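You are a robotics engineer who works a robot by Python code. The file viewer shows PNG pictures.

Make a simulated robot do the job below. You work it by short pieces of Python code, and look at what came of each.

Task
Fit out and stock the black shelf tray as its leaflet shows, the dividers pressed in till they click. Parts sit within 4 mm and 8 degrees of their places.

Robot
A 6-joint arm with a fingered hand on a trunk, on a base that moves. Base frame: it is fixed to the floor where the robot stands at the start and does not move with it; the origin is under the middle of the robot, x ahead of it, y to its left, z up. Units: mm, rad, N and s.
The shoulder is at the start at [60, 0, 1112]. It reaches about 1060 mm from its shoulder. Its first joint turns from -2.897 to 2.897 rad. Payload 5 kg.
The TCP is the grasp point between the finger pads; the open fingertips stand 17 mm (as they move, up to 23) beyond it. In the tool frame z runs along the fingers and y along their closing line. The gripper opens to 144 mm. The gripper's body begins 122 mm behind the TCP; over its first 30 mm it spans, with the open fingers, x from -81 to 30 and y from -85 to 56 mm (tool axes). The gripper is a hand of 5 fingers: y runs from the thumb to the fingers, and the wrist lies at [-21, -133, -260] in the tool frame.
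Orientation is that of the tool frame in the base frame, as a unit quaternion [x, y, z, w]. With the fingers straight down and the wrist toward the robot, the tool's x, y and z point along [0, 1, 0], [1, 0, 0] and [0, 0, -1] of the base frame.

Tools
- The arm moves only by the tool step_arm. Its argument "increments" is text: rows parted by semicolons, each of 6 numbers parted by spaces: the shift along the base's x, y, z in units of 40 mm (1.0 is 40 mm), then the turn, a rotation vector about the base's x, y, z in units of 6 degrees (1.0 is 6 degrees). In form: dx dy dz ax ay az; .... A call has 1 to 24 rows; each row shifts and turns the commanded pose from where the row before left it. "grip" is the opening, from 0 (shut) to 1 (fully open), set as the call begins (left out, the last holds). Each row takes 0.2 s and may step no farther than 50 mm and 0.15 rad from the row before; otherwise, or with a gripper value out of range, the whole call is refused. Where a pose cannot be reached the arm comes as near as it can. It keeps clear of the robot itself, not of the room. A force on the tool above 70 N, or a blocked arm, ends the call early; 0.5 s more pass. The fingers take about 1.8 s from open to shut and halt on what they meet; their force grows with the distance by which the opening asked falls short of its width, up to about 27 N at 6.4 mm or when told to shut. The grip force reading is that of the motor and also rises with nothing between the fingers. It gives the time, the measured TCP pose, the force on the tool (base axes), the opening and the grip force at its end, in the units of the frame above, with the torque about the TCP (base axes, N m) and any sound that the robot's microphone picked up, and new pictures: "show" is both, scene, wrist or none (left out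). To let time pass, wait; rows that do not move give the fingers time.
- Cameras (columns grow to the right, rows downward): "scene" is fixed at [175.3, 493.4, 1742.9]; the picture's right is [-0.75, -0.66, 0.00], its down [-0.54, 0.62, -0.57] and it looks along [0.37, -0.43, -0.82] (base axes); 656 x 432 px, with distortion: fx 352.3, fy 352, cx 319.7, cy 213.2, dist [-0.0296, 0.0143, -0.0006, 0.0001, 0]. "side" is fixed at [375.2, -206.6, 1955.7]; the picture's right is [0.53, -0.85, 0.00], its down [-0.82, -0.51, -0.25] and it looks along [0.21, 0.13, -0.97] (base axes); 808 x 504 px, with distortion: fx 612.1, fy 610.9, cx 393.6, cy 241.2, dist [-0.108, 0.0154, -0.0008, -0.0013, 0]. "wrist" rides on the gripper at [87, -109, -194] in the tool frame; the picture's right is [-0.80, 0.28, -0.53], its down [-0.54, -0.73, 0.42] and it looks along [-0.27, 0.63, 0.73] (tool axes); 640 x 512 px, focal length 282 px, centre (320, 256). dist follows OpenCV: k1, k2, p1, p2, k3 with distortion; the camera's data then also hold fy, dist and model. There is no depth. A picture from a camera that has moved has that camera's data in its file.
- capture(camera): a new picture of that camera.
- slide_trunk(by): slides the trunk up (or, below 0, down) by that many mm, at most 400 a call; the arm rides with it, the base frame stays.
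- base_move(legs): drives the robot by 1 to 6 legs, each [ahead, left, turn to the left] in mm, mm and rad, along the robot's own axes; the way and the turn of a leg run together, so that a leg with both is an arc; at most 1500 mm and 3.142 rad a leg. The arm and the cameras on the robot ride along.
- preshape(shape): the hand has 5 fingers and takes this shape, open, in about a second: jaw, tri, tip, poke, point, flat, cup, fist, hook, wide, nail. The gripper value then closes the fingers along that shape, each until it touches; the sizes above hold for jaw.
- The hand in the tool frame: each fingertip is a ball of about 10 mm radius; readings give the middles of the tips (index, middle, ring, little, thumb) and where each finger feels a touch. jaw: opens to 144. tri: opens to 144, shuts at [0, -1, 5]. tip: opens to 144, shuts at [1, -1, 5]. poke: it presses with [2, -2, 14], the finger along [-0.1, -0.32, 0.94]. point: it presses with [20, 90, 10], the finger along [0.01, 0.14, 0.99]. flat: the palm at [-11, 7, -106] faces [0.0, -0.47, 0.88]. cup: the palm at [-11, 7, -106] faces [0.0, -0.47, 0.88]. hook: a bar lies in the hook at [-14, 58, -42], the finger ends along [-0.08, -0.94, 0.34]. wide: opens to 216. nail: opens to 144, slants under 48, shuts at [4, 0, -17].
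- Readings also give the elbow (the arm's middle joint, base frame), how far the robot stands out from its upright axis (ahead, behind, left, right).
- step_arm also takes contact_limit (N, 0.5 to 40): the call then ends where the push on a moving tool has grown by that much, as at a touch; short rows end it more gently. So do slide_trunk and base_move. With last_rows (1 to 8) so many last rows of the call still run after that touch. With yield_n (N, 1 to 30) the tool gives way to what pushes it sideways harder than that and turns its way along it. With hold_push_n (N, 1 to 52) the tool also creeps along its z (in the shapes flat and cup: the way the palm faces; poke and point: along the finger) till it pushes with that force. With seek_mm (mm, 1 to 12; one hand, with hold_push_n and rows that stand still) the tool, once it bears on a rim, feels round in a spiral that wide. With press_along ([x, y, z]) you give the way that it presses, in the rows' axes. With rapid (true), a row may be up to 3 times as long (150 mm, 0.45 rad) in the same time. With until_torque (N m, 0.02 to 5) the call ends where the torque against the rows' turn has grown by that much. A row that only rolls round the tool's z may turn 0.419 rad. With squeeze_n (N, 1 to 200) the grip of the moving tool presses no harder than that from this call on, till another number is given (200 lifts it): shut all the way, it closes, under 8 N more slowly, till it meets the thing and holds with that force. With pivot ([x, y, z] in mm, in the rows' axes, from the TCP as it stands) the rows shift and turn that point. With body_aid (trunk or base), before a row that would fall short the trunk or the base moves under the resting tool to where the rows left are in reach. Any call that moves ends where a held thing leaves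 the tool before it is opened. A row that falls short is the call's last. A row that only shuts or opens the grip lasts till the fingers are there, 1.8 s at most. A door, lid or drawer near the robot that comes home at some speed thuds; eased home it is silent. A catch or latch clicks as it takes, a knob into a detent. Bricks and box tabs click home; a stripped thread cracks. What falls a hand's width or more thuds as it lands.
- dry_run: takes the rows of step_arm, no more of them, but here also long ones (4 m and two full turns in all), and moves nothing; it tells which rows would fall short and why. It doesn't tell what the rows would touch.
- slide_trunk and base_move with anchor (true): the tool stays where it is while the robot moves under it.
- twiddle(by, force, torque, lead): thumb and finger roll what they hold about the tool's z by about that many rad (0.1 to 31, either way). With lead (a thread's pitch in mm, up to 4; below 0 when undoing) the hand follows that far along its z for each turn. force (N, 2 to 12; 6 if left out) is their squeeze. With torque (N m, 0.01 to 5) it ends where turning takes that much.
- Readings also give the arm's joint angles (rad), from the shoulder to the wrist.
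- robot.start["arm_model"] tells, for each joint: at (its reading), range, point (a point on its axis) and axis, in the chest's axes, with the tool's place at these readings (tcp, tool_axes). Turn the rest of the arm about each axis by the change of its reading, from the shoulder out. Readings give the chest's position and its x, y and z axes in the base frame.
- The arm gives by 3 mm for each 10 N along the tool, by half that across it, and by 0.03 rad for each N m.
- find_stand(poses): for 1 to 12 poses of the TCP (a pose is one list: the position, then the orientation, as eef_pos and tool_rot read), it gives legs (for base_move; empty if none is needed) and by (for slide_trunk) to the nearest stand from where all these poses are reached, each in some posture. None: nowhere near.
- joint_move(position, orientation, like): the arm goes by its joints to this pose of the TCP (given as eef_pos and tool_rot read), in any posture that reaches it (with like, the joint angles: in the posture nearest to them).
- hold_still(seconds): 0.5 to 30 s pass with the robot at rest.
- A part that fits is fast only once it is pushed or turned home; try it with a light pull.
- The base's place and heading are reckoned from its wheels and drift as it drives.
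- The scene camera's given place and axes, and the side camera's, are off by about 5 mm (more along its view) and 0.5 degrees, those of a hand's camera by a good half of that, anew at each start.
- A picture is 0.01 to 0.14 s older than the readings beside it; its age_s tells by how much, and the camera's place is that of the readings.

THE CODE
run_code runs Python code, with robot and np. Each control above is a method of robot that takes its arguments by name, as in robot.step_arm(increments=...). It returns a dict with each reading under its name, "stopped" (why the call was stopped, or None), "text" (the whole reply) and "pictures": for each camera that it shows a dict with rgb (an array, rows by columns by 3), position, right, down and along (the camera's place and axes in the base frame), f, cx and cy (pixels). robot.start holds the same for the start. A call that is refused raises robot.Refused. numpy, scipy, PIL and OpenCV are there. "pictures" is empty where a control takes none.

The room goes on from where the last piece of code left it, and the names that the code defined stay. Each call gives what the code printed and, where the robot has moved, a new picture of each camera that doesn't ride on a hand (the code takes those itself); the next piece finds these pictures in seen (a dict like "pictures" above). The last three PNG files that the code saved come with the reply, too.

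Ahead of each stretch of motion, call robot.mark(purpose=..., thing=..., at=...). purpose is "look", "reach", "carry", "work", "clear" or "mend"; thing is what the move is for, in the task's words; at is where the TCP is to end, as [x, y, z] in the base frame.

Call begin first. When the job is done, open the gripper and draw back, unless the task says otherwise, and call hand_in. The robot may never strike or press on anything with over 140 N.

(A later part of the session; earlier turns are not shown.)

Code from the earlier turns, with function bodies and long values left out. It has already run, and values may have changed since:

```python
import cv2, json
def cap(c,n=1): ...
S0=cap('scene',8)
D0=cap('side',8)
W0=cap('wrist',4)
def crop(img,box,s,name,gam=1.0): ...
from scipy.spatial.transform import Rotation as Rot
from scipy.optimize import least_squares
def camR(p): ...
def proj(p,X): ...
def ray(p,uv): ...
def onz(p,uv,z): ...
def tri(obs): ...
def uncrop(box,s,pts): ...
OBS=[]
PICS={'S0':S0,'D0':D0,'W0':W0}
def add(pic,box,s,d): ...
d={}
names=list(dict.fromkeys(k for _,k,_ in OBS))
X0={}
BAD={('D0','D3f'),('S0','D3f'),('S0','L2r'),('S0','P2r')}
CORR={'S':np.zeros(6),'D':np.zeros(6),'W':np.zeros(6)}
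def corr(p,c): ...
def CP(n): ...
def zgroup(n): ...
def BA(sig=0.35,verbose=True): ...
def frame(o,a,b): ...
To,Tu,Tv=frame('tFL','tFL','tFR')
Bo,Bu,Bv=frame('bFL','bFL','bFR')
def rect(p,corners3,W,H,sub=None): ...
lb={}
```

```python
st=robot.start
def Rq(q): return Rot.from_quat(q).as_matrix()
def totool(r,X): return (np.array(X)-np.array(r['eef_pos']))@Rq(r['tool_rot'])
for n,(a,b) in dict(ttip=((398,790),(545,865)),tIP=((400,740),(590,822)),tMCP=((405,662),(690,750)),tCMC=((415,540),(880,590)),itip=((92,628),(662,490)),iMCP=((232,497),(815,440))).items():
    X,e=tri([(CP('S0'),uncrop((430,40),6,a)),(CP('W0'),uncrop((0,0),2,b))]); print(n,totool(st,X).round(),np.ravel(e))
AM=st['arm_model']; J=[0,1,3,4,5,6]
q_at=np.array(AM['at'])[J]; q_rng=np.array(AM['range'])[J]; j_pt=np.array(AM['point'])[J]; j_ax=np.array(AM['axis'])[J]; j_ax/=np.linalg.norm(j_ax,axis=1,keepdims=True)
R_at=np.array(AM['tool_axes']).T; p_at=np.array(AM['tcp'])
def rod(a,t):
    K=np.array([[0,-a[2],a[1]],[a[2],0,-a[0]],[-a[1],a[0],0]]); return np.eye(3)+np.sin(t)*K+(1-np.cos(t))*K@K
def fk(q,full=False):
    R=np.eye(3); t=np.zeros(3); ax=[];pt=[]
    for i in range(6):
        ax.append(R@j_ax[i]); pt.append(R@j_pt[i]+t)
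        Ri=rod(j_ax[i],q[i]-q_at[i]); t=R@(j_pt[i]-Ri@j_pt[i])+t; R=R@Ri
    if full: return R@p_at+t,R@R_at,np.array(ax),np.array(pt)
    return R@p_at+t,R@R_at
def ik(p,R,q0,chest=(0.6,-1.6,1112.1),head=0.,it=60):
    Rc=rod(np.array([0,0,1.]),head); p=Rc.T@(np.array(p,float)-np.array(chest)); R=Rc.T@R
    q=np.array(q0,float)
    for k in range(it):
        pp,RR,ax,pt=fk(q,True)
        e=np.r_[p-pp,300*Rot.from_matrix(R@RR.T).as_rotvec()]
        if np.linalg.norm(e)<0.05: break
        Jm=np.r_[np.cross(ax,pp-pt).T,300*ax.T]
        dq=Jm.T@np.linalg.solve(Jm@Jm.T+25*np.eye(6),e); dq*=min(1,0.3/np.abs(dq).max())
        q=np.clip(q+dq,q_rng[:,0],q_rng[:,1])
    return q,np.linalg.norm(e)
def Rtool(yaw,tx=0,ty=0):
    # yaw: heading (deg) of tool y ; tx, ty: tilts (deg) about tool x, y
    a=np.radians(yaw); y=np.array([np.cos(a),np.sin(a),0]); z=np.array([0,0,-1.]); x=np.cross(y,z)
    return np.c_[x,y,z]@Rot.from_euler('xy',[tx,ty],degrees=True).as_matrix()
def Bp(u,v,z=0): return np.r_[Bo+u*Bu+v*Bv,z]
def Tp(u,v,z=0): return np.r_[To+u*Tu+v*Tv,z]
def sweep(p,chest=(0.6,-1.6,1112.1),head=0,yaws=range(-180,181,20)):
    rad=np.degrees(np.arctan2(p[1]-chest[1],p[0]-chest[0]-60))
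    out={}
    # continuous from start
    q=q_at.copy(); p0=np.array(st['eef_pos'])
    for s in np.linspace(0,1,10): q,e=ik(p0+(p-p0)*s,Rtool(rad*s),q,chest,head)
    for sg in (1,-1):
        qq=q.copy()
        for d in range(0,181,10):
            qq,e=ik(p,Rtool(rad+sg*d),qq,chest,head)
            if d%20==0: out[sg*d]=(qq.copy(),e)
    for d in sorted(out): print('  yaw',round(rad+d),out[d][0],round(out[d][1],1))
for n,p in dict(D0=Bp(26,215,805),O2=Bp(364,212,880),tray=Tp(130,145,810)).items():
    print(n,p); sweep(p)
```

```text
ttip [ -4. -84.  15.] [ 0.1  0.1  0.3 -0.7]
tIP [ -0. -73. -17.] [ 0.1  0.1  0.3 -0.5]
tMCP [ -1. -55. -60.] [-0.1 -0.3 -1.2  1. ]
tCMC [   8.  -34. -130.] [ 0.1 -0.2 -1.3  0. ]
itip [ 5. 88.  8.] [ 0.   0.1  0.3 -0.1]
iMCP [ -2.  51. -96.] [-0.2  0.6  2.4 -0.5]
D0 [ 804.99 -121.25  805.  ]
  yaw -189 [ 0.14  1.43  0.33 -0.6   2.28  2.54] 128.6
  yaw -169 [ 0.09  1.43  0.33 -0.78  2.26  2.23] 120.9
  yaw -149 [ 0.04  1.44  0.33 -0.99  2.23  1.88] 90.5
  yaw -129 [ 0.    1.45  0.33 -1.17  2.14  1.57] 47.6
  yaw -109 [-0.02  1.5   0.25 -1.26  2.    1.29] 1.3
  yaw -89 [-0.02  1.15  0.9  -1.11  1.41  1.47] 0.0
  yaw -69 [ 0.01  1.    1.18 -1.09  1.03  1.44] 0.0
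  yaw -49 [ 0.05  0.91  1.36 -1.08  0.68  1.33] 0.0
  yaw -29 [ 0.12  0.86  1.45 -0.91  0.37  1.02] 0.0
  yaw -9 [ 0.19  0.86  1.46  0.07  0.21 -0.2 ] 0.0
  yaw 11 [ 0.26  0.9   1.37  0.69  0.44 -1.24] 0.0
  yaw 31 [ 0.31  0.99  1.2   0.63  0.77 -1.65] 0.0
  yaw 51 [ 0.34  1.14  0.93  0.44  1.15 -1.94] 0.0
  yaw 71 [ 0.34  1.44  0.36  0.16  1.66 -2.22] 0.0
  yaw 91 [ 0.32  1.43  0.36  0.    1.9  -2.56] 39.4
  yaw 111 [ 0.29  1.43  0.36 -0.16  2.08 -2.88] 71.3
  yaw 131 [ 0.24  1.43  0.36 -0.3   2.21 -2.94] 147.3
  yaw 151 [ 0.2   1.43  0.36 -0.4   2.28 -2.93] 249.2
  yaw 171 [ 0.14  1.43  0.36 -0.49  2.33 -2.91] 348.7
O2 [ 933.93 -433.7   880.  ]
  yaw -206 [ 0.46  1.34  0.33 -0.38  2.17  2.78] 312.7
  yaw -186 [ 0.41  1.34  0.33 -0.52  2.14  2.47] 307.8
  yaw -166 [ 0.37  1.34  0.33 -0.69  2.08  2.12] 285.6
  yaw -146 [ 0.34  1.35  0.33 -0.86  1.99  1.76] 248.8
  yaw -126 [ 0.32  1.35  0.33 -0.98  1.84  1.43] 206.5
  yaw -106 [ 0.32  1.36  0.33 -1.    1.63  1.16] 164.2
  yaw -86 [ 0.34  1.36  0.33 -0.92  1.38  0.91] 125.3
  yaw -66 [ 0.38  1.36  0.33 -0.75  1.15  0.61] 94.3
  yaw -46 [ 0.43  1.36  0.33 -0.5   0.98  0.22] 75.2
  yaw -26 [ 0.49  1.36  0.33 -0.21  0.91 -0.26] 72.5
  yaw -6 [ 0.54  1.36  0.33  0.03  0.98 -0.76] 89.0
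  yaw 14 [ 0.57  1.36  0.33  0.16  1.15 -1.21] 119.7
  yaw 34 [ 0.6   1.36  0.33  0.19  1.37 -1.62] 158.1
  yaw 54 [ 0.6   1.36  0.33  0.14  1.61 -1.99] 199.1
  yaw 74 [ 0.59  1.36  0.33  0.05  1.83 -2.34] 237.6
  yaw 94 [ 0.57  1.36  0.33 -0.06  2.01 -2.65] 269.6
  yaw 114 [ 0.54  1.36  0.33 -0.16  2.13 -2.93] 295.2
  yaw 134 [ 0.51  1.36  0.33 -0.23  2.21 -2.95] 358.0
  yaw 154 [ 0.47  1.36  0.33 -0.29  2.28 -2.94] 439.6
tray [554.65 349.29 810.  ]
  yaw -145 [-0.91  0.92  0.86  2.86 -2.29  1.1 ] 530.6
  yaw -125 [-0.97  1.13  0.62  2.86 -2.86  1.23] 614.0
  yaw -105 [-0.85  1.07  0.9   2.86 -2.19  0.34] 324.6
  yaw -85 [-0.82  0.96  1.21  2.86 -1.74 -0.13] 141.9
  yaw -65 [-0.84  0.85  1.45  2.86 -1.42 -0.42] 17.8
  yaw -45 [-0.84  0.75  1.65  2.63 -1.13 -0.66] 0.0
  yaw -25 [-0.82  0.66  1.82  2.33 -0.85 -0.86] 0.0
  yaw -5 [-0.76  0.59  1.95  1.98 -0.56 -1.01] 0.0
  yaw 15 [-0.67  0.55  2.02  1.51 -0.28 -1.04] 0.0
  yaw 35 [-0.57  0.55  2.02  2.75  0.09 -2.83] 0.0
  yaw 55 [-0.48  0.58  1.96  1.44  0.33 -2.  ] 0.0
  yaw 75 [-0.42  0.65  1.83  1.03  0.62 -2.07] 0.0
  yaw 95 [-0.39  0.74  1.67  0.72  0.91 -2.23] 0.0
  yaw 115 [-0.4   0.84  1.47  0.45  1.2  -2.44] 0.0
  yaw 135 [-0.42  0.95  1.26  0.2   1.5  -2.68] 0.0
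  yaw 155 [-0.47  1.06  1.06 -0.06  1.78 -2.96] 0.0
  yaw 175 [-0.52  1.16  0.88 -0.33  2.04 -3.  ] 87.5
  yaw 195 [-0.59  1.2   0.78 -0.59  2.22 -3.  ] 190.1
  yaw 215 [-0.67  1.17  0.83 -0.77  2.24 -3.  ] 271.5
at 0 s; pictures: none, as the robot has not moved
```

```python
for uv in [(497,178),(570,160),(540,170),(590,272),(594,310),(650,200)]: print(uv,onz(CP('S0'),uv,0).round(),onz(CP('S0'),uv,150).round())
print('platform',[tri([(CP('S0'),a),(CP('D0'),b)]) for a,b in [((466,250),(283,462)),((403,333),(141,377))]])
hb=np.degrees(np.arctan2(Bu[1],Bu[0])); ht=np.degrees(np.arctan2(Tu[1],Tu[0])); print(hb,ht)
need={'D0':(Bp(26,215,805),hb),'D3':(Bp(140,230,805),hb),'D3up':(Bp(140,230,960),hb),'F1':(Bp(55,29,803),hb+90),'P2':(Bp(362,77,835),hb+90),'L2':(Bp(362,29,803),hb+90),
'G1':(Bp(182,301,865),hb-5),'G1up':(Bp(182,301,1000),hb-5),'G2':(Bp(187,220,865),hb+58),'B1':(Bp(135,67,865),hb-15),'B2':(Bp(297,142,865),hb+4),'O1':(Bp(279,229,880),hb+121),'O2':(Bp(364,212,880),hb+105),'O2up':(Bp(364,212,960),hb+105),
'd0':(Tp(14,145,805),ht),'d3':(Tp(244,145,805),ht),'L3':(Tp(47,150,960),ht),'d0x':(Tp(14,145,805),ht+180),'d3x':(Tp(244,145,805),ht+180),'f0':(Tp(47,45,805),ht+90),'l2':(Tp(211,12,805),ht+90),'p0':(Tp(47,180,835),ht+90)}
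def solve_at(p,yaw,chest,head,tx=0,ty=0):
    sh=np.array(chest[:2])+60*np.array([np.cos(head),np.sin(head)])
    rad=np.degrees(np.arctan2(p[1]-sh[1],p[0]-sh[0])); dy=(yaw-rad+180)%360-180
    q=np.array([head-np.radians(rad)+0.2,0.8,1.3,0,0.6,-0.2])
    for s in np.linspace(0,1,5): q,e=ik(p,Rtool(rad+dy*s,tx*s,ty*s),q,chest,head,it=30)
    return q,e,dy
n_=np.array([np.cos(np.radians(23.3)),np.sin(np.radians(23.3))]); t_=np.array([n_[1],-n_[0]])
for al,cz in [(100,1000),(160,1000),(160,930),(220,1000)]:
    c=np.r_[70*n_+al*t_,cz]; print('--- along',al,'chest',c)
    for k,(p,y) in need.items():
        q,e,dy=solve_at(p,y,c,np.radians(12)); print(' ',k,round(dy),q,round(e,1))
```

```text
(497, 178) [[  282. -1375.     0.]] [[  273. -1214.   150.]]
(570, 160) [[  -22. -1857.     0.]] [[   -5. -1654.   150.]]
(540, 170) [[   97. -1631.     0.]] [[  104. -1448.   150.]]
(590, 272) [[ -399. -1089.     0.]] [[-349. -953.  150.]]
(594, 310) [[-484. -883.    0.]] [[-427. -765.  150.]]
(650, 200) [[ -521. -1848.     0.]] [[ -461. -1646.   150.]]
platform [(array([ 186.09, -107.22,  904.63]), [array([-3.3, -1.2]), array([-2. ,  5.1])]), (array([180.31, 183.4 , 899.18]), [array([0.7, 0.3]), array([ 0.4, -0.9])])]
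-67.06663826989733 -52.201822217703715
--- along 100 chest [ 103.85  -64.16 1000.  ]
  D0 -61 [ 0.13  0.56  1.65 -1.1   1.04  1.5 ] 0.0
  D3 -54 [ 0.3   0.71  1.4  -1.05  1.    1.29] 0.0
  D3up -54 [ 0.3   0.57  1.24 -1.    1.29  0.96] 0.0
  F1 42 [ 0.79  0.26  2.12  0.83  0.73 -1.98] 0.0
  P2 57 [ 0.97  1.04  0.75  0.27  1.36 -1.76] 0.0
  L2 60 [ 1.03  0.98  0.93  0.33  1.28 -1.87] 0.0
  G1 -59 [ 0.29  0.97  0.8  -1.04  1.39  0.98] 0.0
  G1up -59 [ 0.29  1.13  0.18 -1.19  1.88  0.5 ] 0.8
  G2 8 [ 0.57  0.59  1.44  0.12  0.57 -0.54] 0.0
  B1 -60 [ 0.4   0.34  1.82 -1.09  1.08  1.43] 0.0
  B2 -36 [ 0.59  0.69  1.28 -0.85  0.88  0.86] 0.0
  O1 75 [ 0.75  1.19  0.39  0.08  1.79 -2.04] 49.6
  O2 64 [ 0.83  1.35  0.11  0.06  1.75 -1.77] 73.2
  O2up 64 [ 0.83  1.13  0.33  0.08  1.72 -1.75] 86.8
  d0 -109 [-1.    0.69  1.43 -1.06  1.7   1.8 ] 0.0
  d3 -86 [-0.63  0.49  1.77 -1.09  1.34  1.76] 0.0
  L3 -106 [-0.95  0.51  1.33 -1.23  2.01  1.46] 0.0
  d0x 71 [-0.55  0.57  1.63  0.45  1.2  -2.25] 0.0
  d3x 94 [-0.16  0.63  1.54  0.22  1.5  -2.59] 0.0
  f0 -19 [-0.85  0.04  2.39 -1.26  0.3   1.42] 0.0
  l2 1 [-0.36 -0.11  2.56  0.84  0.08 -0.95] 0.0
  p0 -15 [-0.74  0.29  1.98 -0.71  0.35  0.74] 0.0
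--- along 160 chest [ 127.58 -119.26 1000.  ]
  D0 -66 [ 0.03  0.52  1.72 -1.11  1.09  1.57] 0.0
  D3 -58 [ 0.21  0.64  1.52 -1.08  1.03  1.39] 0.0
  D3up -58 [ 0.21  0.49  1.36 -1.03  1.31  1.05] 0.0
  F1 37 [ 0.7   0.15  2.27  0.92  0.65 -1.97] 0.0
  P2 54 [ 0.93  0.82  1.14  0.38  1.17 -1.78] 0.0
  L2 57 [ 1.    0.79  1.27  0.44  1.13 -1.9 ] 0.0
  G1 -63 [ 0.22  0.86  1.   -1.06  1.36  1.11] 0.0
  G1up -63 [ 0.22  0.84  0.7  -1.13  1.69  0.78] 0.0
  G2 4 [ 0.49  0.48  1.61  0.07  0.48 -0.4 ] 0.0
  B1 -64 [ 0.3   0.27  1.92 -1.1   1.12  1.51] 0.0
  B2 -39 [ 0.52  0.57  1.47 -0.92  0.86  1.  ] 0.0
  O1 72 [ 0.71  1.24  0.28  0.05  1.85 -2.02] 33.5
  O2 62 [ 0.79  1.14  0.48  0.16  1.57 -1.78] 23.7
  O2up 62 [ 0.79  1.26  0.06 -0.    1.89 -1.74] 42.6
  d0 -114 [-1.06  0.82  1.22 -1.1   1.84  1.73] 0.0
  d3 -92 [-0.72  0.55  1.66 -1.08  1.44  1.77] 0.0
  L3 -111 [-1.01  0.65  1.11 -1.29  2.16  1.39] 0.0
  d0x 66 [-0.64  0.63  1.53  0.46  1.17 -2.14] 0.0
  d3x 88 [-0.26  0.63  1.53  0.27  1.43 -2.5 ] 0.0
  f0 -25 [-0.98  0.14  2.27 -1.23  0.39  1.44] 0.0
  l2 -7 [-0.55 -0.07  2.52 -0.91  0.09  0.95] 0.0
  p0 -20 [-0.84  0.37  1.87 -0.78  0.44  0.85] 0.0
--- along 160 chest [ 127.58 -119.26  930.  ]
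  D0 -66 [ 0.03  0.42  1.67 -1.09  1.21  1.41] 0.0
  D3 -58 [ 0.21  0.56  1.47 -1.04  1.14  1.24] 0.0
  D3up -58 [ 0.21  0.47  1.22 -1.05  1.47  0.89] 0.0
  F1 37 [ 0.7   0.01  2.22  0.66  0.77 -1.73] 0.0
  P2 54 [ 0.93  0.76  1.06  0.29  1.3  -1.73] 0.0
  L2 57 [ 1.    0.72  1.21  0.35  1.24 -1.84] 0.0
  G1 -63 [ 0.22  0.82  0.88 -1.08  1.51  0.95] 0.0
  G1up -63 [ 0.22  1.    0.24 -1.28  2.02  0.45] 4.8
  G2 4 [ 0.49  0.41  1.53 -0.02  0.65 -0.39] 0.0
  B1 -64 [ 0.3   0.18  1.85 -1.08  1.27  1.34] 0.0
  B2 -39 [ 0.52  0.51  1.39 -0.87  1.    0.84] 0.0
  O1 72 [ 0.71  1.28  0.05 -0.05  2.07 -2.  ] 21.3
  O2 62 [ 0.79  1.25  0.12  0.02  1.85 -1.75] 41.8
  O2up 62 [ 0.79  1.04  0.33  0.04  1.82 -1.72] 62.1
  d0 -114 [-1.06  0.75  1.16 -1.18  2.    1.59] 0.0
  d3 -92 [-0.72  0.46  1.62 -1.11  1.58  1.62] 0.0
  L3 -111 [-1.01  0.65  0.94 -1.48  2.41  1.13] 0.0
  d0x 66 [-0.64  0.55  1.48  0.37  1.29 -2.08] 0.0
  d3x 88 [-0.26  0.55  1.48  0.19  1.57 -2.46] 0.0
  f0 -25 [-0.98  0.    2.22 -0.89  0.52  1.01] 0.0
  l2 -7 [-0.55 -0.23  2.46 -0.31  0.32  0.22] 0.0
  p0 -20 [-0.84  0.27  1.8  -0.64  0.59  0.61] 0.0
--- along 220 chest [ 151.31 -174.37 1000.  ]
  D0 -71 [-0.08  0.49  1.76 -1.12  1.15  1.64] 0.0
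  D3 -62 [ 0.11  0.59  1.61 -1.1   1.07  1.48] 0.0
  D3up -62 [ 0.11  0.42  1.45 -1.06  1.35  1.14] 0.0
  F1 31 [ 0.6   0.04  2.4   1.01  0.56 -1.93] 0.0
  P2 51 [ 0.89  0.65  1.42  0.48  1.04 -1.8 ] 0.0
  L2 55 [ 0.96  0.64  1.53  0.54  1.01 -1.93] 0.0
  G1 -67 [ 0.14  0.78  1.13 -1.08  1.37  1.21] 0.0
  G1up -67 [ 0.14  0.73  0.89 -1.14  1.67  0.9 ] 0.0
  G2 0 [ 0.41  0.39  1.75 -0.03  0.42 -0.2 ] 0.0
  B1 -69 [ 0.19  0.2   2.01 -1.11  1.18  1.59] 0.0
  B2 -43 [ 0.44  0.47  1.63 -0.98  0.86  1.13] 0.0
  O1 69 [ 0.65  0.92  0.85  0.21  1.55 -2.  ] 0.0
  O2 59 [ 0.74  1.02  0.68  0.21  1.48 -1.77] 0.0
  O2up 59 [ 0.74  1.08  0.37  0.06  1.74 -1.73] 0.0
  d0 -118 [-1.11  0.98  0.93 -1.18  2.04  1.62] 0.0
  d3 -98 [-0.81  0.63  1.53 -1.08  1.54  1.75] 0.0
  L3 -115 [-1.07  0.83  0.8  -1.44  2.39  1.23] 0.0
  d0x 62 [-0.73  0.71  1.41  0.45  1.15 -2.03] 0.0
  d3x 82 [-0.36  0.65  1.5   0.32  1.38 -2.4 ] 0.0
  f0 -30 [-1.07  0.24  2.14 -1.18  0.48  1.41] 0.0
  l2 -14 [-0.72 -0.    2.45 -1.21  0.21  1.33] 0.0
  p0 -24 [-0.93  0.46  1.73 -0.81  0.53  0.89] 0.0
at 0 s; pictures: none, as the robot has not moved
```

```python
X,e=tri([(CP('W0'),(292,319)),(CP('D0'),(561,371))]); print('leg foot',X,X[:2]@n_,e)
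# lower shelf edge: intersect planes from wrist and side
def planeline(p,a,b):
    n=np.cross(ray(p,a)[0],ray(p,b)[0]); return n/np.linalg.norm(n),p['position']
for nm,(wa,wb,da,db) in dict(low=((20,276),(290,313),(200,306),(560,362)),mid=((50,232),(330,289),(160,290),(600,357))).items():
    n1,p1=planeline(CP('W0'),wa,wb); n2,p2=planeline(CP('D0'),da,db)
    X=np.linalg.solve(np.array([n1,n2,np.r_[t_,0]]),[n1@p1,n2@p2,200]); print(nm,X,X[:2]@n_)
from scipy.spatial.transform import Slerp
from scipy.ndimage import gaussian_filter1d
last=dict(robot.start); CMD=[np.array(last['eef_pos'],float),Rq(last['tool_rot'])]
def pose(r=None):
    r=r or last; return np.array(r['eef_pos'],float),Rq(r['tool_rot'])
def rep(r,full=False):
    global last; last=r
    p,R=pose(r)
    if full: print(r['text']); return r
    extra=[l for l in r['text'].split('\n') if not any(l.startswith(k) for k in ('time_s','eef_pos','tool_rot','force:','ft_torque','gripper_width','grip_force','shape','fingertips','joint angles','elbow','trunk travel','robot x','stands out','chest'))]
    print('t',r['time_s'],'pos',p,'dcmd',(p-CMD[0]).round(1),np.degrees(Rot.from_matrix(R@CMD[1].T).as_rotvec()).round(2),'F',r['force'],'T',r['ft_torque'],'w',r['gripper_width'],'gf',r['grip_force'],'stop',r['stopped'],extra)
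    return r
def sync():
    CMD[0],CMD[1]=pose()
def plan(wps,v=40,w=0.12,blend=25,start=None,vend=None):
    # wps: list of (p,R); returns list of poses, rounded corners and eased ends
    p0,R0=start or CMD
    P=[np.array(p0,float)]+[np.array(p,float) for p,R in wps]; Rs=[R0]
    for p,R in wps: Rs.append(Rs[-1] if R is None else R)
    ps=[P[0]]; qs=[Rot.from_matrix(Rs[0]).as_quat()]
    for i in range(len(wps)):
        ang=Rot.from_matrix(Rs[i+1]@Rs[i].T).magnitude()
        L=max(np.linalg.norm(P[i+1]-P[i]),ang*v/w); n=max(1,int(round(L*2)))
        s=np.arange(1,n+1)/n
        ps+=list(P[i]+s[:,None]*(P[i+1]-P[i])); qs+=list(Slerp([0,1],Rot.from_matrix([Rs[i],Rs[i+1]]))(s).as_quat())
    ps=np.array(ps); qs=np.array(qs)
    for i in range(1,len(qs)):
        if qs[i]@qs[i-1]<0: qs[i]*=-1
    A=np.c_[ps,qs]
    if len(wps)>1 and blend>0:
        m=min(len(A)-1,int(blend*4)); 
        E=np.r_[2*A[0]-A[m:0:-1],A,2*A[-1]-A[-2:-m-2:-1]]
        A=gaussian_filter1d(E,blend,axis=0,mode='nearest')[m:m+len(A)]; A[0]=np.r_[ps[0],qs[0]]; A[-1]=np.r_[ps[-1],qs[-1]]
    L=(len(A)-1)/2
    n=max(1,int(np.ceil(L/v)))
    if n>=2:
        while True:
            wt=np.ones(n+1); wt[0]=0.55; wt[-1]=0.4
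            if n>=4: wt[-2]=0.8
            if L/wt.sum()<=v: break
            n+=1
    else: wt=np.ones(1)
    s=np.cumsum(wt)/wt.sum()*(len(A)-1)
    out=[]
    for x in s:
        a=np.array([np.interp(x,np.arange(len(A)),A[:,k]) for k in range(7)]); out.append((a[:3],Rot.from_quat(a[3:]).as_matrix()))
    return out
def rows(poses,start=None):
    p,R=start or CMD; o=[]
    for pp,RR in poses:
        o.append(' '.join('%.4f'%x for x in np.r_[(pp-p)/40,np.degrees(Rot.from_matrix(RR@R.T).as_rotvec())/6])); p,R=pp,RR
    return '; '.join(o)
def run(poses,**k):
    for i in range(0,len(poses),24):
        ch=poses[i:i+24]
        r=robot.step_arm(increments=rows(ch),**k); CMD[0],CMD[1]=ch[-1][0].copy(),ch[-1][1].copy(); rep(r)
        if r['stopped']: sync(); break
    return r
def go(wps,v=40,w=0.12,blend=25,**k): return run(plan(wps,v,w,blend),**k)
def still(n=1,**k): return run([(CMD[0].copy(),CMD[1].copy())]*n,**k)
def dry(poses):
    print(len(poses),'rows;',robot.dry_run(increments=rows(poses[:24]))['text'])
def wpic(name,n=2):
    PICS[name]=cap('wrist',n); PICS[name]['r']=dict(last); return PICS[name]
```

```text
leg foot [ 676.06 -593.59  240.89] 386.1358100774336 [array([-4.9, -5.6]), array([6.1, 7.9])]
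low [495.7   -4.28  77.54] 453.57755268284967
mid [488.86  -7.22 406.9 ] 446.13540312235756
at 0 s; pictures: none, as the robot has not moved
```

```python
robot.mark(purpose='reach',thing='first divider',at=list(Bp(26,215,805)))
r=rep(robot.base_move(legs=[[147,-158,0]]),True); sync()
r=rep(robot.preshape(shape='tri'),True); sync()
wpic('W1',3); crop(PICS['W1']['rgb'],(0,0,640,512),2,'a.png')
```

```text
time_s: 1.9
eef_pos: [464.1, -539.1, 954.0]
tool_rot: [0.707, 0.707, 0.001, -0.001]
force: [0.0, -0.2, -0.5]
ft_torque: [0.01, -0.02, 0.03]
gripper_width: 143.6
grip_force: 0.0
shape: jaw
fingertips: [[9.2, 81.4, 4.6], [-16.1, 81.8, 6.1], [-39.9, 82.9, -0.6], [-61.1, 80.1, -26.3], [-0.4, -82.8, 3.2]]
joint angles: [1.262, 0.154, 0.0, 2.14, 0.613, 0.984, -2.124]
elbow: [226.6, -241.8, 1457.6]
trunk travel left (down, up): [-521.0, 69.0]
robot x, y, heading: [141.6, -153.8, -0.001]
stands out: [431.0, 319.0, 319.0, 474.0]
chest position: [140.6, -155.3, 1112.3]
chest axes: [[1.0, -0.0001, -0.0001], [0.0001, 1.0, 0.0008], [0.0001, -0.0008, 1.0]]
time_s: 2.8
eef_pos: [463.9, -539.1, 954.3]
tool_rot: [0.708, 0.707, 0.0, 0.0]
force: [-0.3, 0.3, 0.3]
ft_torque: [-0.05, 0.0, -0.01]
gripper_width: 142.0
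grip_force: 0.1
shape: tri
fingertips: [[12.4, 81.4, 5.1], [-13.2, 81.3, 5.7], [-35.8, -8.5, -73.5], [-52.4, -12.9, -80.4], [-0.4, -82.8, 3.2]]
joint angles: [1.262, 0.152, 0.0, 2.142, 0.614, 0.983, -2.126]
elbow: [226.6, -241.8, 1457.6]
trunk travel left (down, up): [-521.0, 69.0]
robot x, y, heading: [141.6, -153.8, -0.001]
stands out: [431.0, 319.0, 319.0, 474.0]
chest position: [140.6, -155.3, 1112.3]
chest axes: [[1.0, -0.0002, -0.0001], [0.0002, 1.0, 0.0007], [0.0001, -0.0007, 1.0]]
at 3 s; pictures: scene, side, a.png
```

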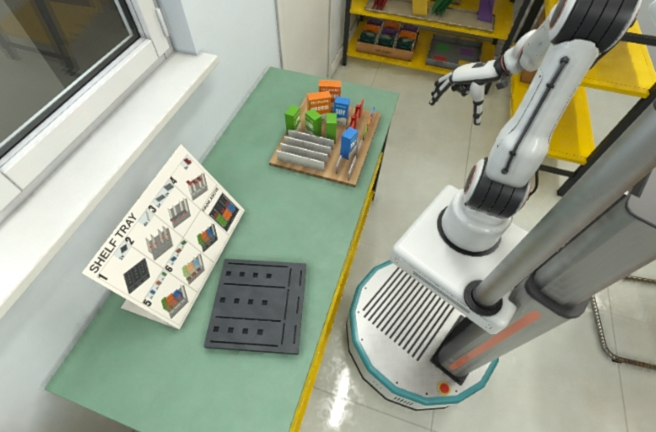

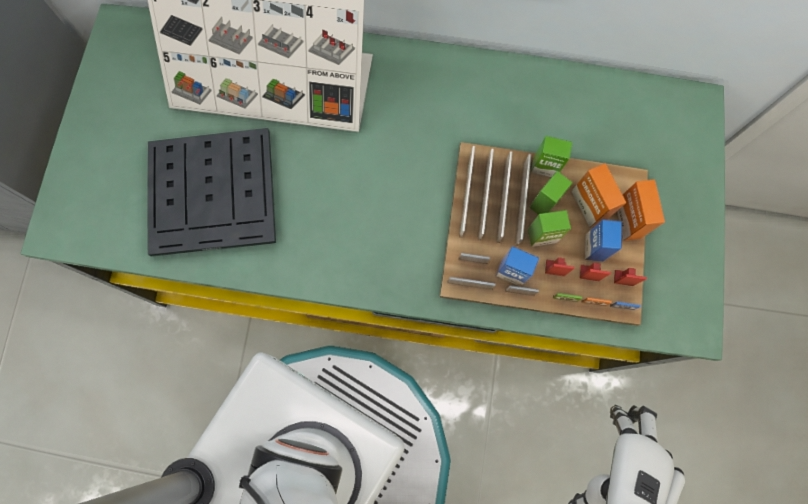

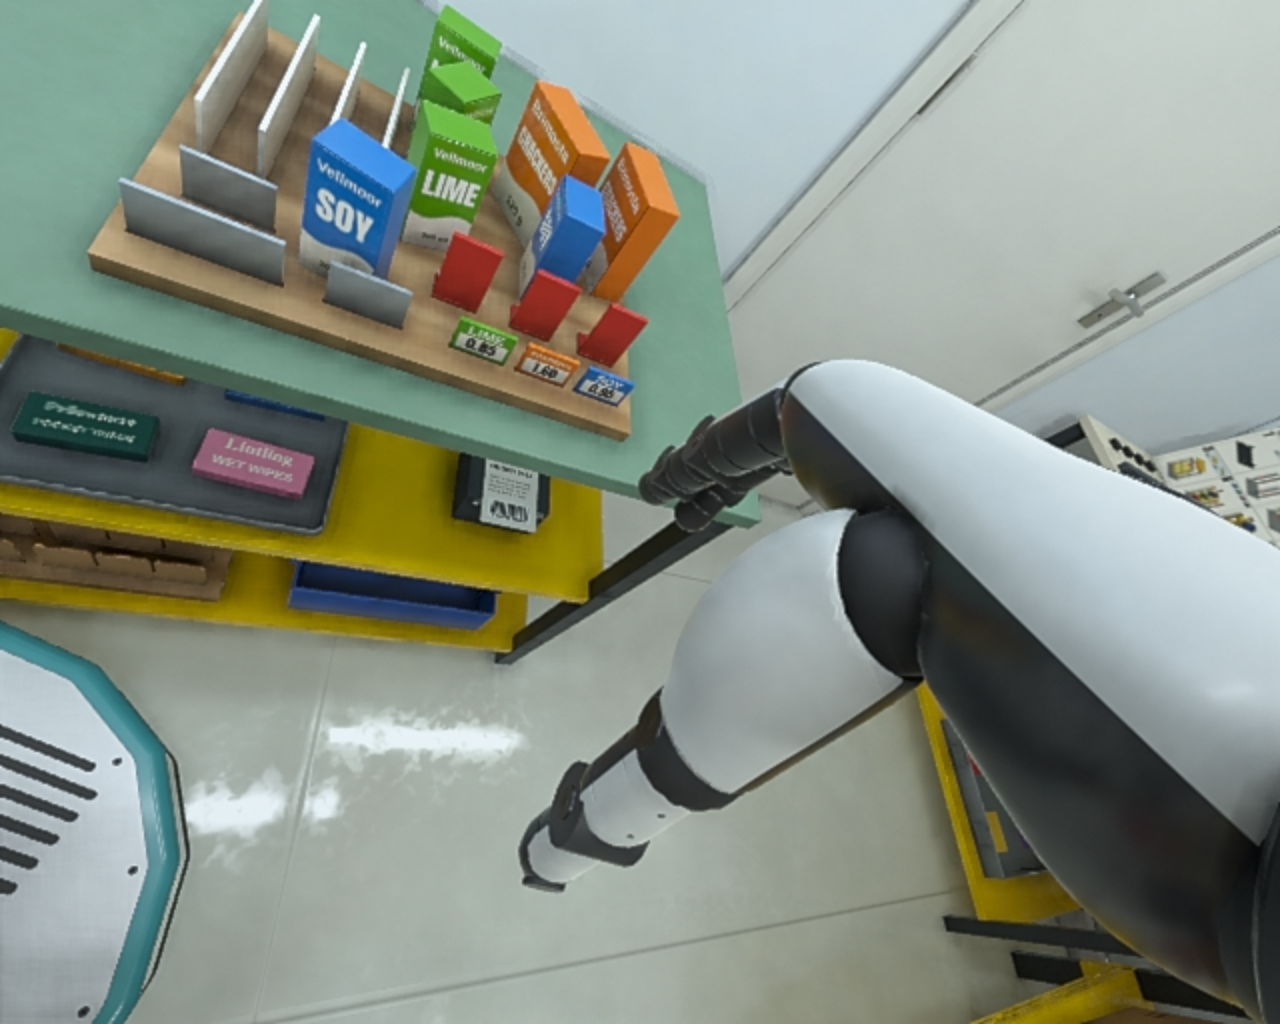

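```python
def curq(): return np.array(last['joint angles'])[J]
def check(poses,q=None,chest=None,show=False):
    q=curq() if q is None else q; chest=last['chest position'] if chest is None else chest; Q=[q];E=[]
    for p,R in poses:
        q,e=ik(p,R,q,chest,last['robot x, y, heading'][2]); Q.append(q);E.append(e)
    Q=np.array(Q); print(len(poses),'rows; max err %.1f'%max(E),'max dq',np.abs(np.diff(Q,axis=0)).max(0),'min|q5| %.2f'%np.abs(Q[:,4]).min(),'end',Q[-1])
    if show: print(Q)
    return Q[-1]
ps=plan([(Bp(26,215,1050),Rtool(hb))],v=42,w=0.13)
check(ps); dry(ps)
```

```text
15 rows; max err 0.0 max dq [0.15 0.1  0.14 0.48 0.15 0.64] min|q5| 0.34 end [-0.27  0.35  1.61 -1.1   1.4   1.32]
15 rows; every row is in reach
fingertips at the last pose, as now bent (base frame): [[847.0, -191.0, 1045.0], [824.0, -201.0, 1044.0], [768.0, -126.0, 1123.0], [751.0, -129.0, 1131.0], [772.0, -44.0, 1047.0]]
at 3 s; pictures: scene, side
```

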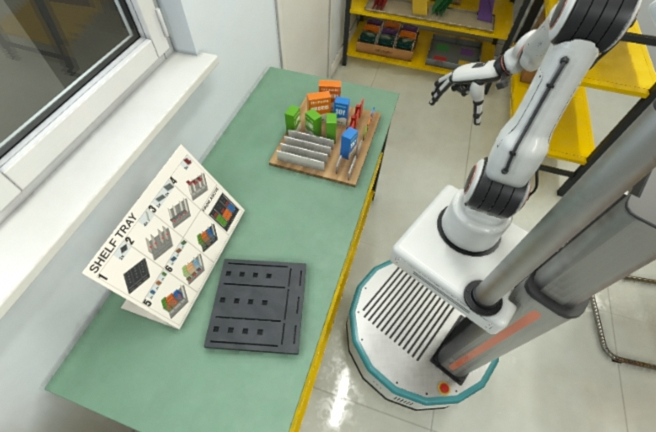

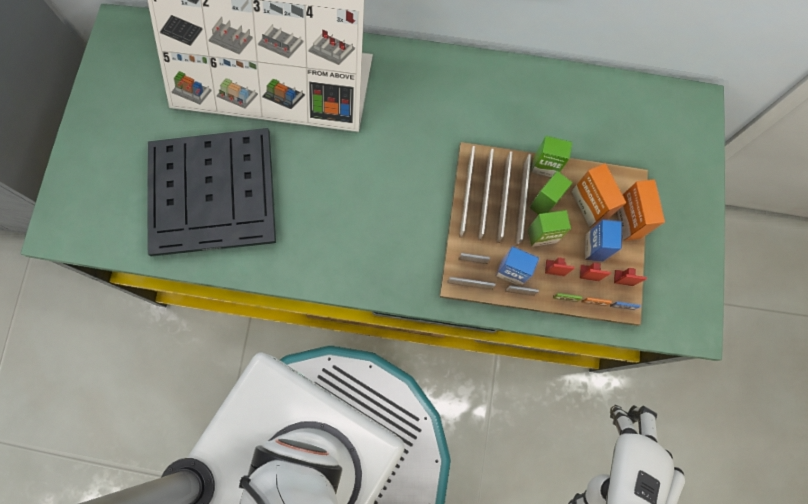

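```python
mid=(np.array([650,-330,1010.]),Rtool(-33))
go([mid],v=42,w=0.12,grip=0.11); wpic('W2',3)
go([(Bp(26,215,1050),Rtool(hb))],v=42,w=0.12); wpic('W3',3)
r=rep(robot.slide_trunk(by=-140),True); CMD[0]=CMD[0]+np.array([0,0,-140.]); print(pose()[0]-CMD[0]); wpic('W4',3)
for n,f in zip(['W2','W3','W4'],'abc'): crop(PICS[n]['rgb'],(0,0,640,512),2,f+'.png')
```

```text
t 5.5 pos [ 647.3 -329.2 1011.2] dcmd [-2.7  0.8  1.2] [-0.1  -0.05 -0.03] F [0.9, 0.7, -0.8] T [0.03, -0.01, -0.03] w 17.0 gf 0.0 stop None ["joints allow a turn about the tool's z of: [0.0, 0.0]"]
t 8.3 pos [ 805.  -119.6 1050. ] dcmd [0.  1.6 0. ] [-0.09 -0.14  0.25] F [-0.6, 0.6, 0.3] T [0.03, -0.03, -0.02] w 16.4 gf 0.0 stop None ["joints allow a turn about the tool's z of: [1.222, -1.047]"]
time_s: 10.6
eef_pos: [805.4, -120.8, 910.0]
tool_rot: [0.98, 0.2, 0.001, 0.001]
force: [-0.4, 0.2, 0.2]
ft_torque: [0.03, 0.03, -0.02]
gripper_width: 16.4
grip_force: 0.0
shape: tri
fingertips: [[13.2, 18.6, 5.2], [-12.6, 17.8, 5.4], [-34.6, -10.7, -78.8], [-51.2, -12.3, -88.8], [0.2, -19.2, 4.2]]
joint angles: [-0.271, 0.347, 0.0, 1.616, -1.101, 1.395, 1.323]
elbow: [351.6, -111.1, 1292.6]
trunk travel left (down, up): [-381.0, 209.0]
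robot x, y, heading: [141.6, -153.8, -0.001]
stands out: [717.0, 319.0, 319.0, 319.0]
chest position: [141.7, -152.7, 972.9]
chest axes: [[1.0, -0.0002, -0.0012], [0.0002, 1.0, -0.0007], [0.0012, 0.0007, 1.0]]
[0.41 0.45 0.  ]
at 11 s; pictures: scene, side, a.png, b.png, c.png
```

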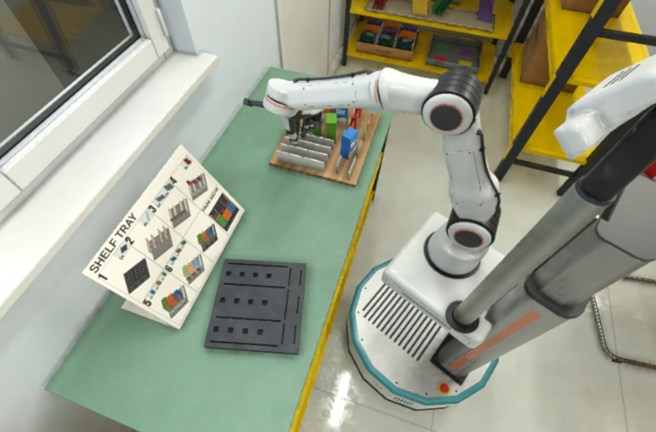

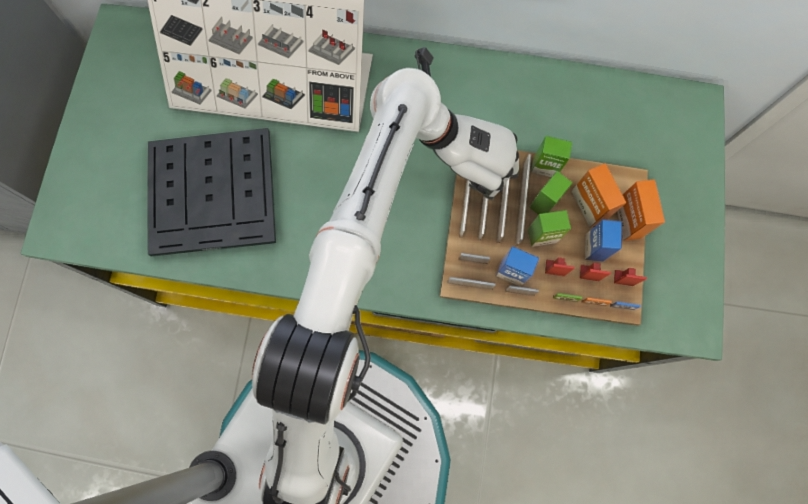

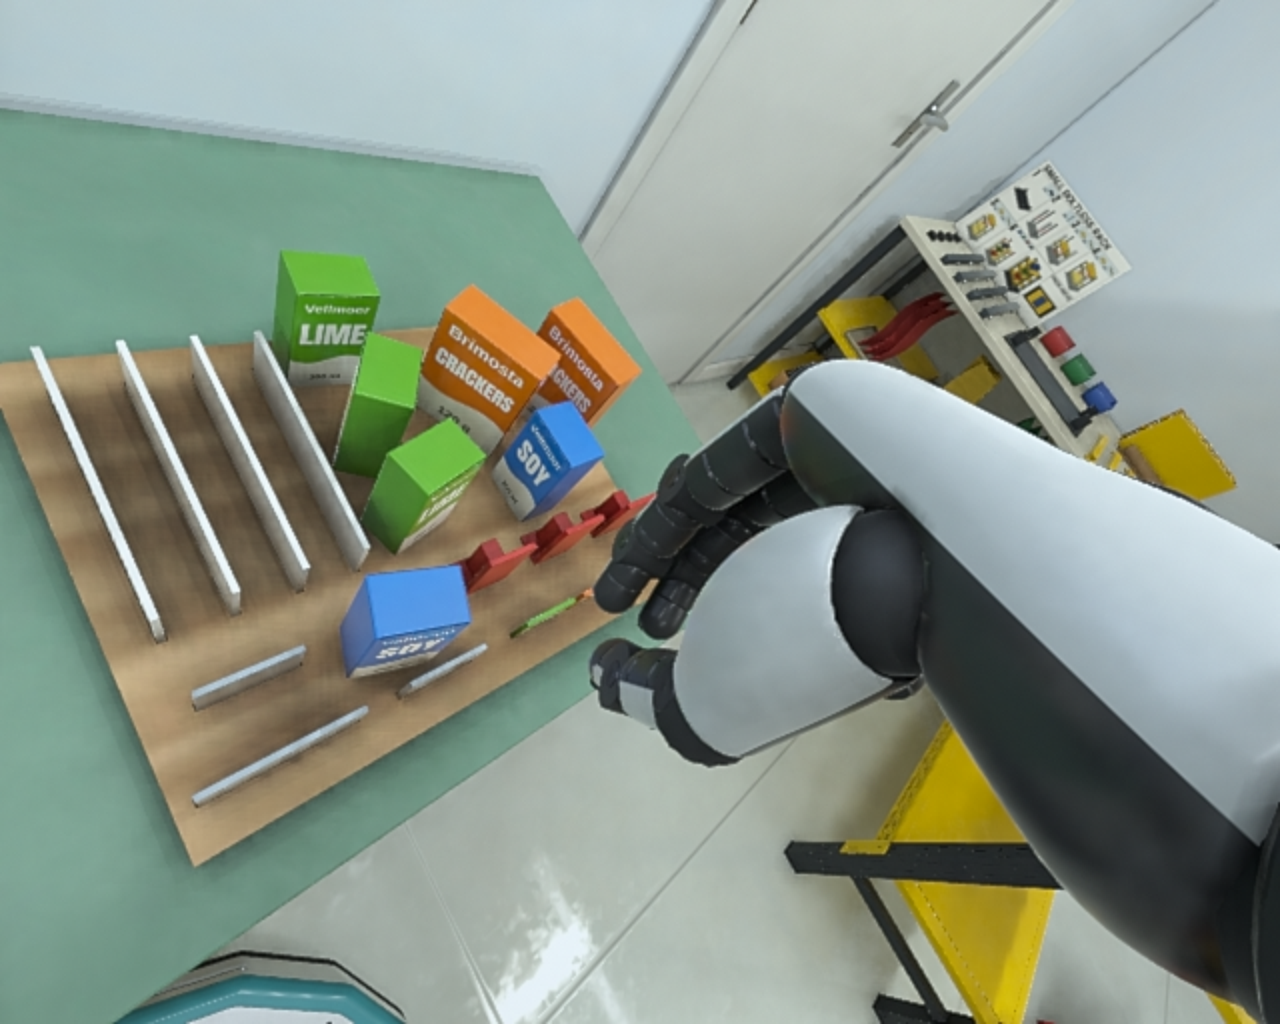

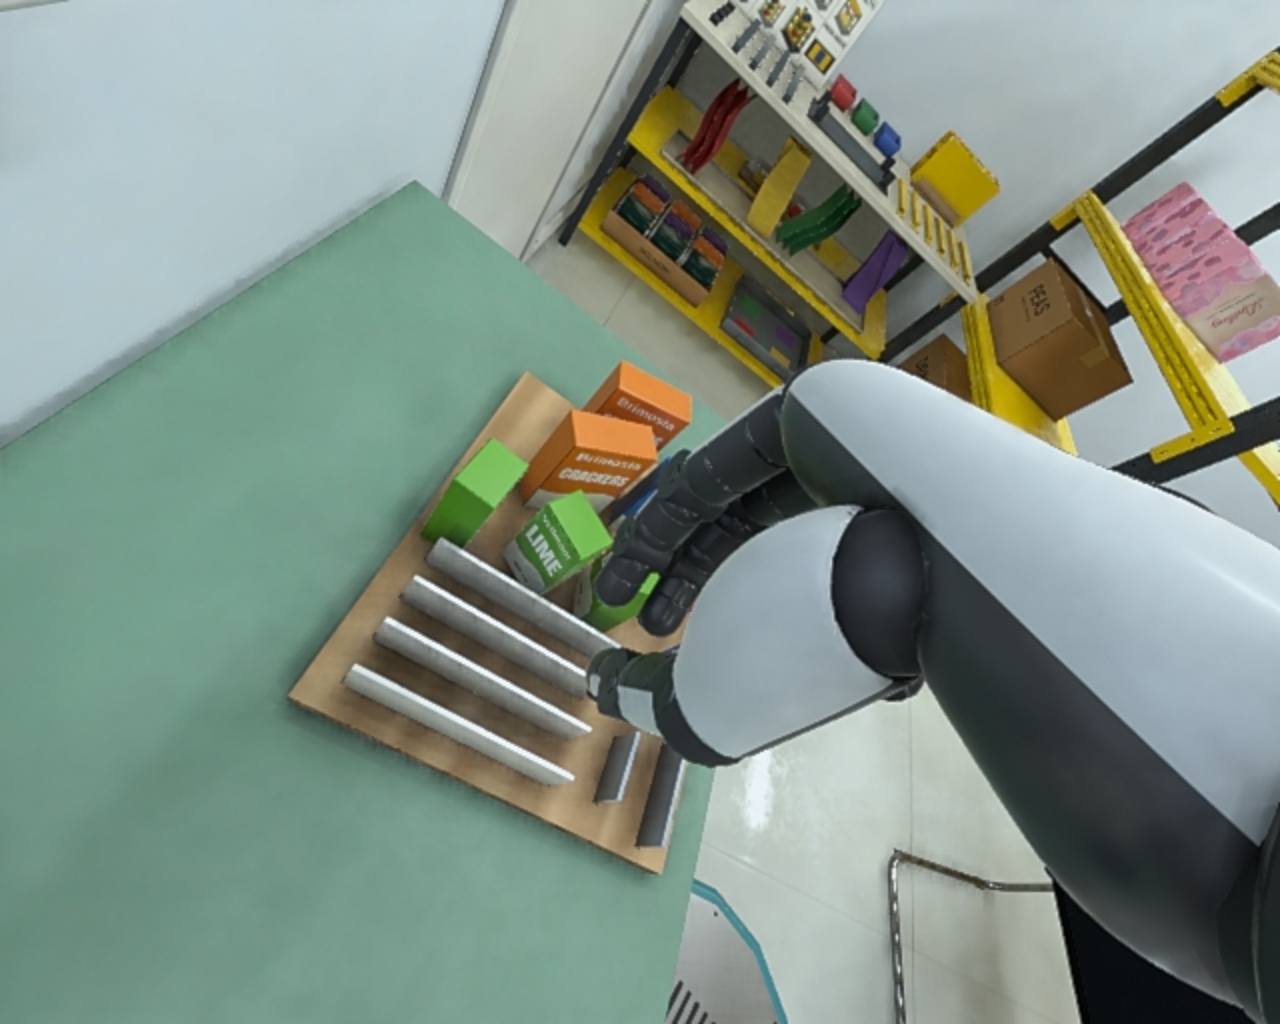

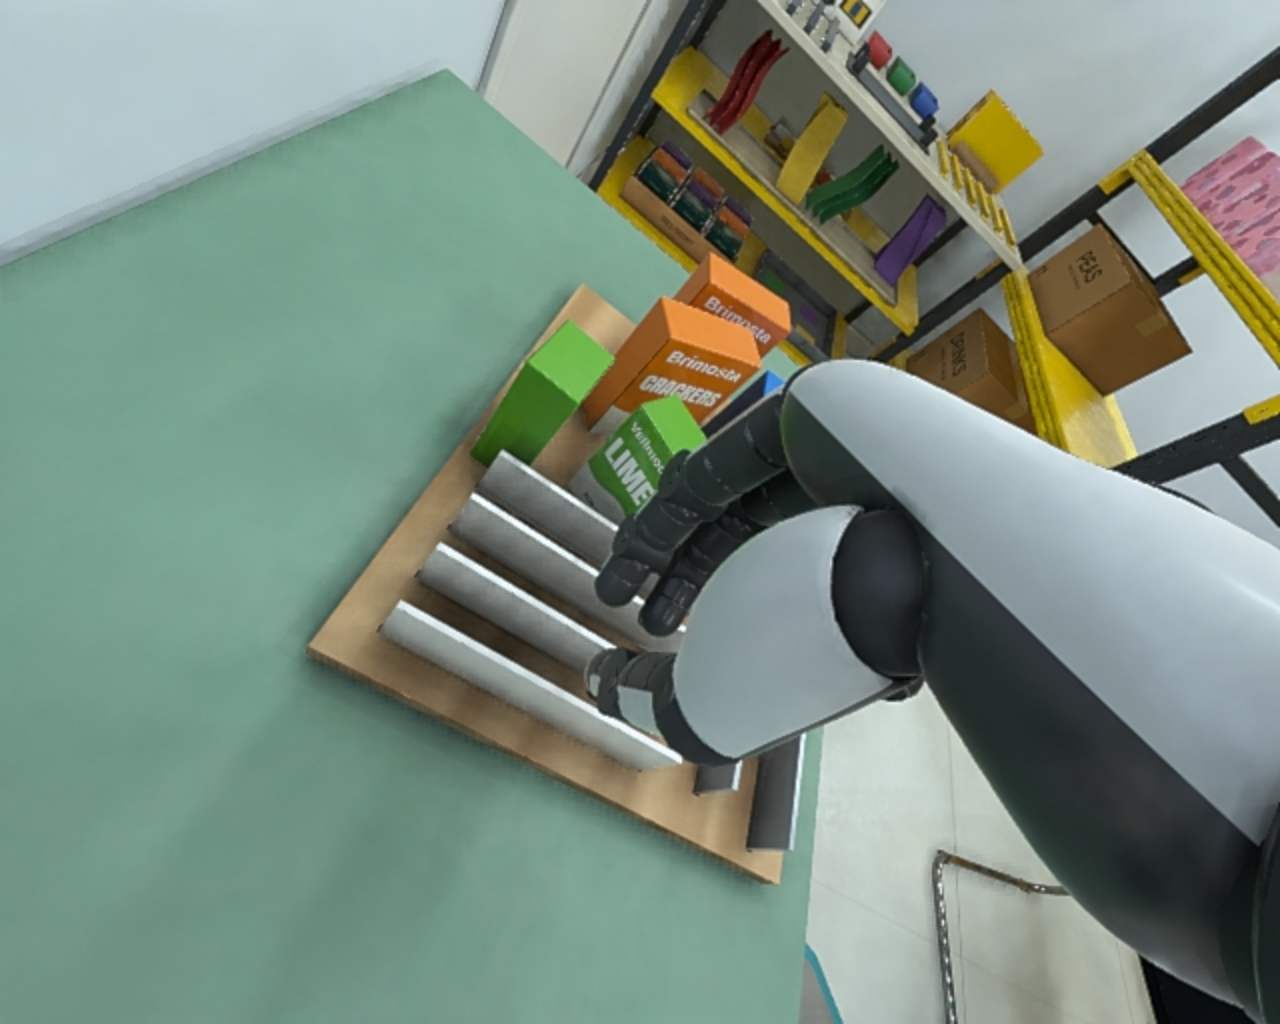

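```python
add('W2',(0,0),2,dict(G1a=(281,251),G1b=(362,256),G1c=(380,295),G1d=(292,293),G2a=(370,333),G2b=(421,349),G2c=(415,408),G2d=(352,391),G3a=(386,455),G3b=(449,419),G3c=(486,457),G3d=(424,502),O1a=(453,301),O1b=(473,285),O1c=(561,355),O1d=(540,377),O2a=(555,308),O2b=(578,297),O2c=(642,370),O2d=(620,387),B1a=(365,575),B1b=(460,564),B1c=(470,622),B1d=(376,638),B2a=(536,410),B2b=(571,402),B2c=(605,455),B2d=(572,468),D0b=(36,348),D1b=(121,341),D2b=(195,336),D3b=(258,331),D0f=(156,621),D1f=(235,594),D2f=(305,569),F0l=(194,694),F0r=(305,648),F1l=(194,798),F1r=(368,710),F2l=(404,688),F2r=(486,647),bFL=(196,867)))
add('W3',(0,0),2,dict(bBL=(288,696),bFL=(660,872),bBR=(527,372),D0b=(353,667),D0f=(573,778),D1b=(386,620),D1f=(590,730),D2b=(415,577),D3b=(441,540),G1a=(455,478),G1b=(493,438),G1c=(529,464),G1d=(493,507),O1b=(573,409),O1c=(650,426),O1d=(658,461),O1a=(577,444),O2b=(624,362),O2c=(691,397),O2d=(691,423),O2a=(620,387)))
add('W4',(0,0),2,dict(bBL=(307,648),bFL=(780,880),bBR=(583,285),D0b=(401,603),D0f=(681,762),D1b=(442,545),D2b=(474,494),D3b=(503,452),G1a=(526,363),G1b=(569,320),G1c=(615,357),G1d=(577,404),O1b=(662,296),O1c=(750,329),O1d=(761,366),O1a=(668,332),O2b=(711,252),O2c=(788,303),O2d=(791,331),O2a=(709,278)))
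add('W1',(0,0),2,dict(bFL=(88,250),bFR=(630,421),F1l=(121,180),F1r=(285,243),F0l=(181,148),F0r=(276,188),F2l=(331,262),F2r=(412,293),B1a=(341,118),B1b=(416,168),B1c=(394,190),B1d=(314,137),D0f=(199,98),D1f=(263,130),P0l=(455,232),P0r=(503,252),P1l=(538,270),P1r=(581,289),P2l=(612,303),P2r=(648,319),L0l=(464,317),L0r=(518,339),L1l=(531,342),L1r=(580,361),L2l=(590,365),L2r=(634,383)))
for n in ['W0','W1','W2','W3','W4']: BAD.add((n,'D3f'))
OBS=[o for o in OBS if o[0]!='W0']
BA(sig=0.4)
To,Tu,Tv=frame('tFL','tFL','tFR'); print('tray',To,np.degrees(np.arctan2(Tv[1],Tv[0])))
Bo,Bu,Bv=frame('bFL','bFL','bFR'); print('\nboard',Bo,np.degrees(np.arctan2(Bv[1],Bv[0])))
for n in X0:
    if zgroup(n)!='tray': print(n,np.round([(X0[n][:2]-Bo)@Bu,(X0[n][:2]-Bo)@Bv],1),end='; ')
for n in ['W1','W2','W3','W4']:
    p=PICS[n]; r=p['r']; R=Rq(r['tool_rot']); print(n,totool(r,p['position']),(camR(p)@R).round(4).tolist(),p['f'])
```

```text
S [ 0.76  3.4  13.26] [-0.05 -0.01  0.33]
D [ 0.02 -4.39 -1.16] [ 0.08 -0.25 -0.69]
W [-3.39 -2.79 -3.7 ] [ 0.09 -0.2   0.1 ]
{'tray': np.float64(778.9), 'board': np.float64(777.3), 'div': np.float64(821.5), 'gb': np.float64(881.0), 'or': np.float64(896.8), 'fr': np.float64(814.4), 'pu': np.float64(846.9), 'la': np.float64(812.0)}
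sd z [4.26 4.08 4.05 4.03 4.06 4.07 4.07 4.09]
D0 rms 0.33 [('G3d', array([-1.7,  0.4])), ('O1a', array([ 1.4, -1. ])), ('O1d', array([ 0.1, -1. ])), ('B1d', array([ 0. , -1.2])), ('L0l', array([1.1, 0.2]))]
S0 rms 0.26 [('G1b', array([-1.1,  0. ]))]
W2 rms 0.61 [('G1d', array([ 1.3, -0. ])), ('G3d', array([ 0.3, -1.7])), ('O1a', array([-2.6,  1.5])), ('O1d', array([0. , 1.1])), ('O2a', array([-1.2,  0. ])), ('F2l', array([ 2.7, -0.5]))]
W3 rms 0.57 [('D0b', array([ 1.9, -0.8])), ('D1b', array([ 1. , -0.8]))]
W4 rms 0.66 [('bFL', array([-0.8,  2.1])), ('D1b', array([-1.7, -0. ])), ('D3b', array([-1.1,  0.1])), ('G1a', array([ 0.5, -1.2])), ('O1a', array([1.3, 0.5]))]
W1 rms 0.84 [('bFR', array([0. , 5.3]))]
tray [361.21 362.22] 37.739891977058505

board [ 595.94 -180.64] 22.975300459615692
bBL [ -0.4 328.5]; bFR [397.4   0. ]; bFL [0. 0.]; D0b [ 25.7 303.1]; D1b [ 63.4 303.3]; D2b [101.8 303.4]; D3b [139.1 303.2]; D0f [ 24.6 124.3]; D1f [ 62.2 124.1]; D2f [ 99.8 124.4]; D3f [129.9 119.6]; G1a [156.2 319.7]; G1b [207.5 314.4]; G1c [205.3 279.4]; G1d [151.3 284.8]; G2a [184.6 249.8]; G2b [213.6 232.7]; G2c [186.9 187.9]; G2d [155.1 207.1]; G3a [155.2 160. ]; G3b [206.2 175. ]; G3c [217.1 140.9]; G3d [163.4 124.5]; O1a [241.3 256.8]; O1b [270.4 273.3]; O1c [313.3 201.9]; O1d [281.6 183.6]; O2a [332.9 247. ]; O2b [366.4 255.6]; O2c [389.1 174.8]; O2d [354.1 164.7]; B1a [112.3  91.2]; B1b [163.2  77.3]; B1c [152.6  42.4]; B1d [102.7  56.7]; B2a [275.8 167.2]; B2b [312.  168.5]; B2c [314.1 116.1]; B2d [278.  113.7]; F0l [27.  79.8]; F0r [82.2 79.6]; F1l [10.6 30. ]; F1r [97.8 29. ]; F2l [125.   29.2]; F2r [181.7  29.2]; P0l [199.5  76.2]; P0r [237.8  76.9]; P1l [268.6  75.8]; P1r [308.   76.1]; P2l [339.2  76.2]; P2r [378.1  76.5]; L0l [221.1  28.8]; L0r [267.6  28.6]; L1l [277.4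  28.6]; L1r [325.4  29.1]; L2l [334.5  28.8]; L2r [381.9  28.3]; bBR [398.6 326.5]; W1 [  85.24 -109.92 -194.  ] [[-0.7971, 0.2834, -0.5332], [-0.5419, -0.7254, 0.4244], [-0.2665, 0.6272, 0.7318]] 281.5
W2 [  86.43 -106.77 -194.17] [[-0.7977, 0.2829, -0.5327], [-0.5408, -0.7264, 0.4242], [-0.2669, 0.6264, 0.7324]] 281.5
W3 [  88.44 -108.33 -194.32] [[-0.7967, 0.2823, -0.5344], [-0.5416, -0.726, 0.4239], [-0.2683, 0.6271, 0.7312]] 281.5
W4 [  86.52 -107.82 -194.02] [[-0.7967, 0.2837, -0.5337], [-0.5427, -0.7245, 0.4249], [-0.2661, 0.6281, 0.7312]] 281.5
at 11 s; pictures: none, as the robot has not moved
```

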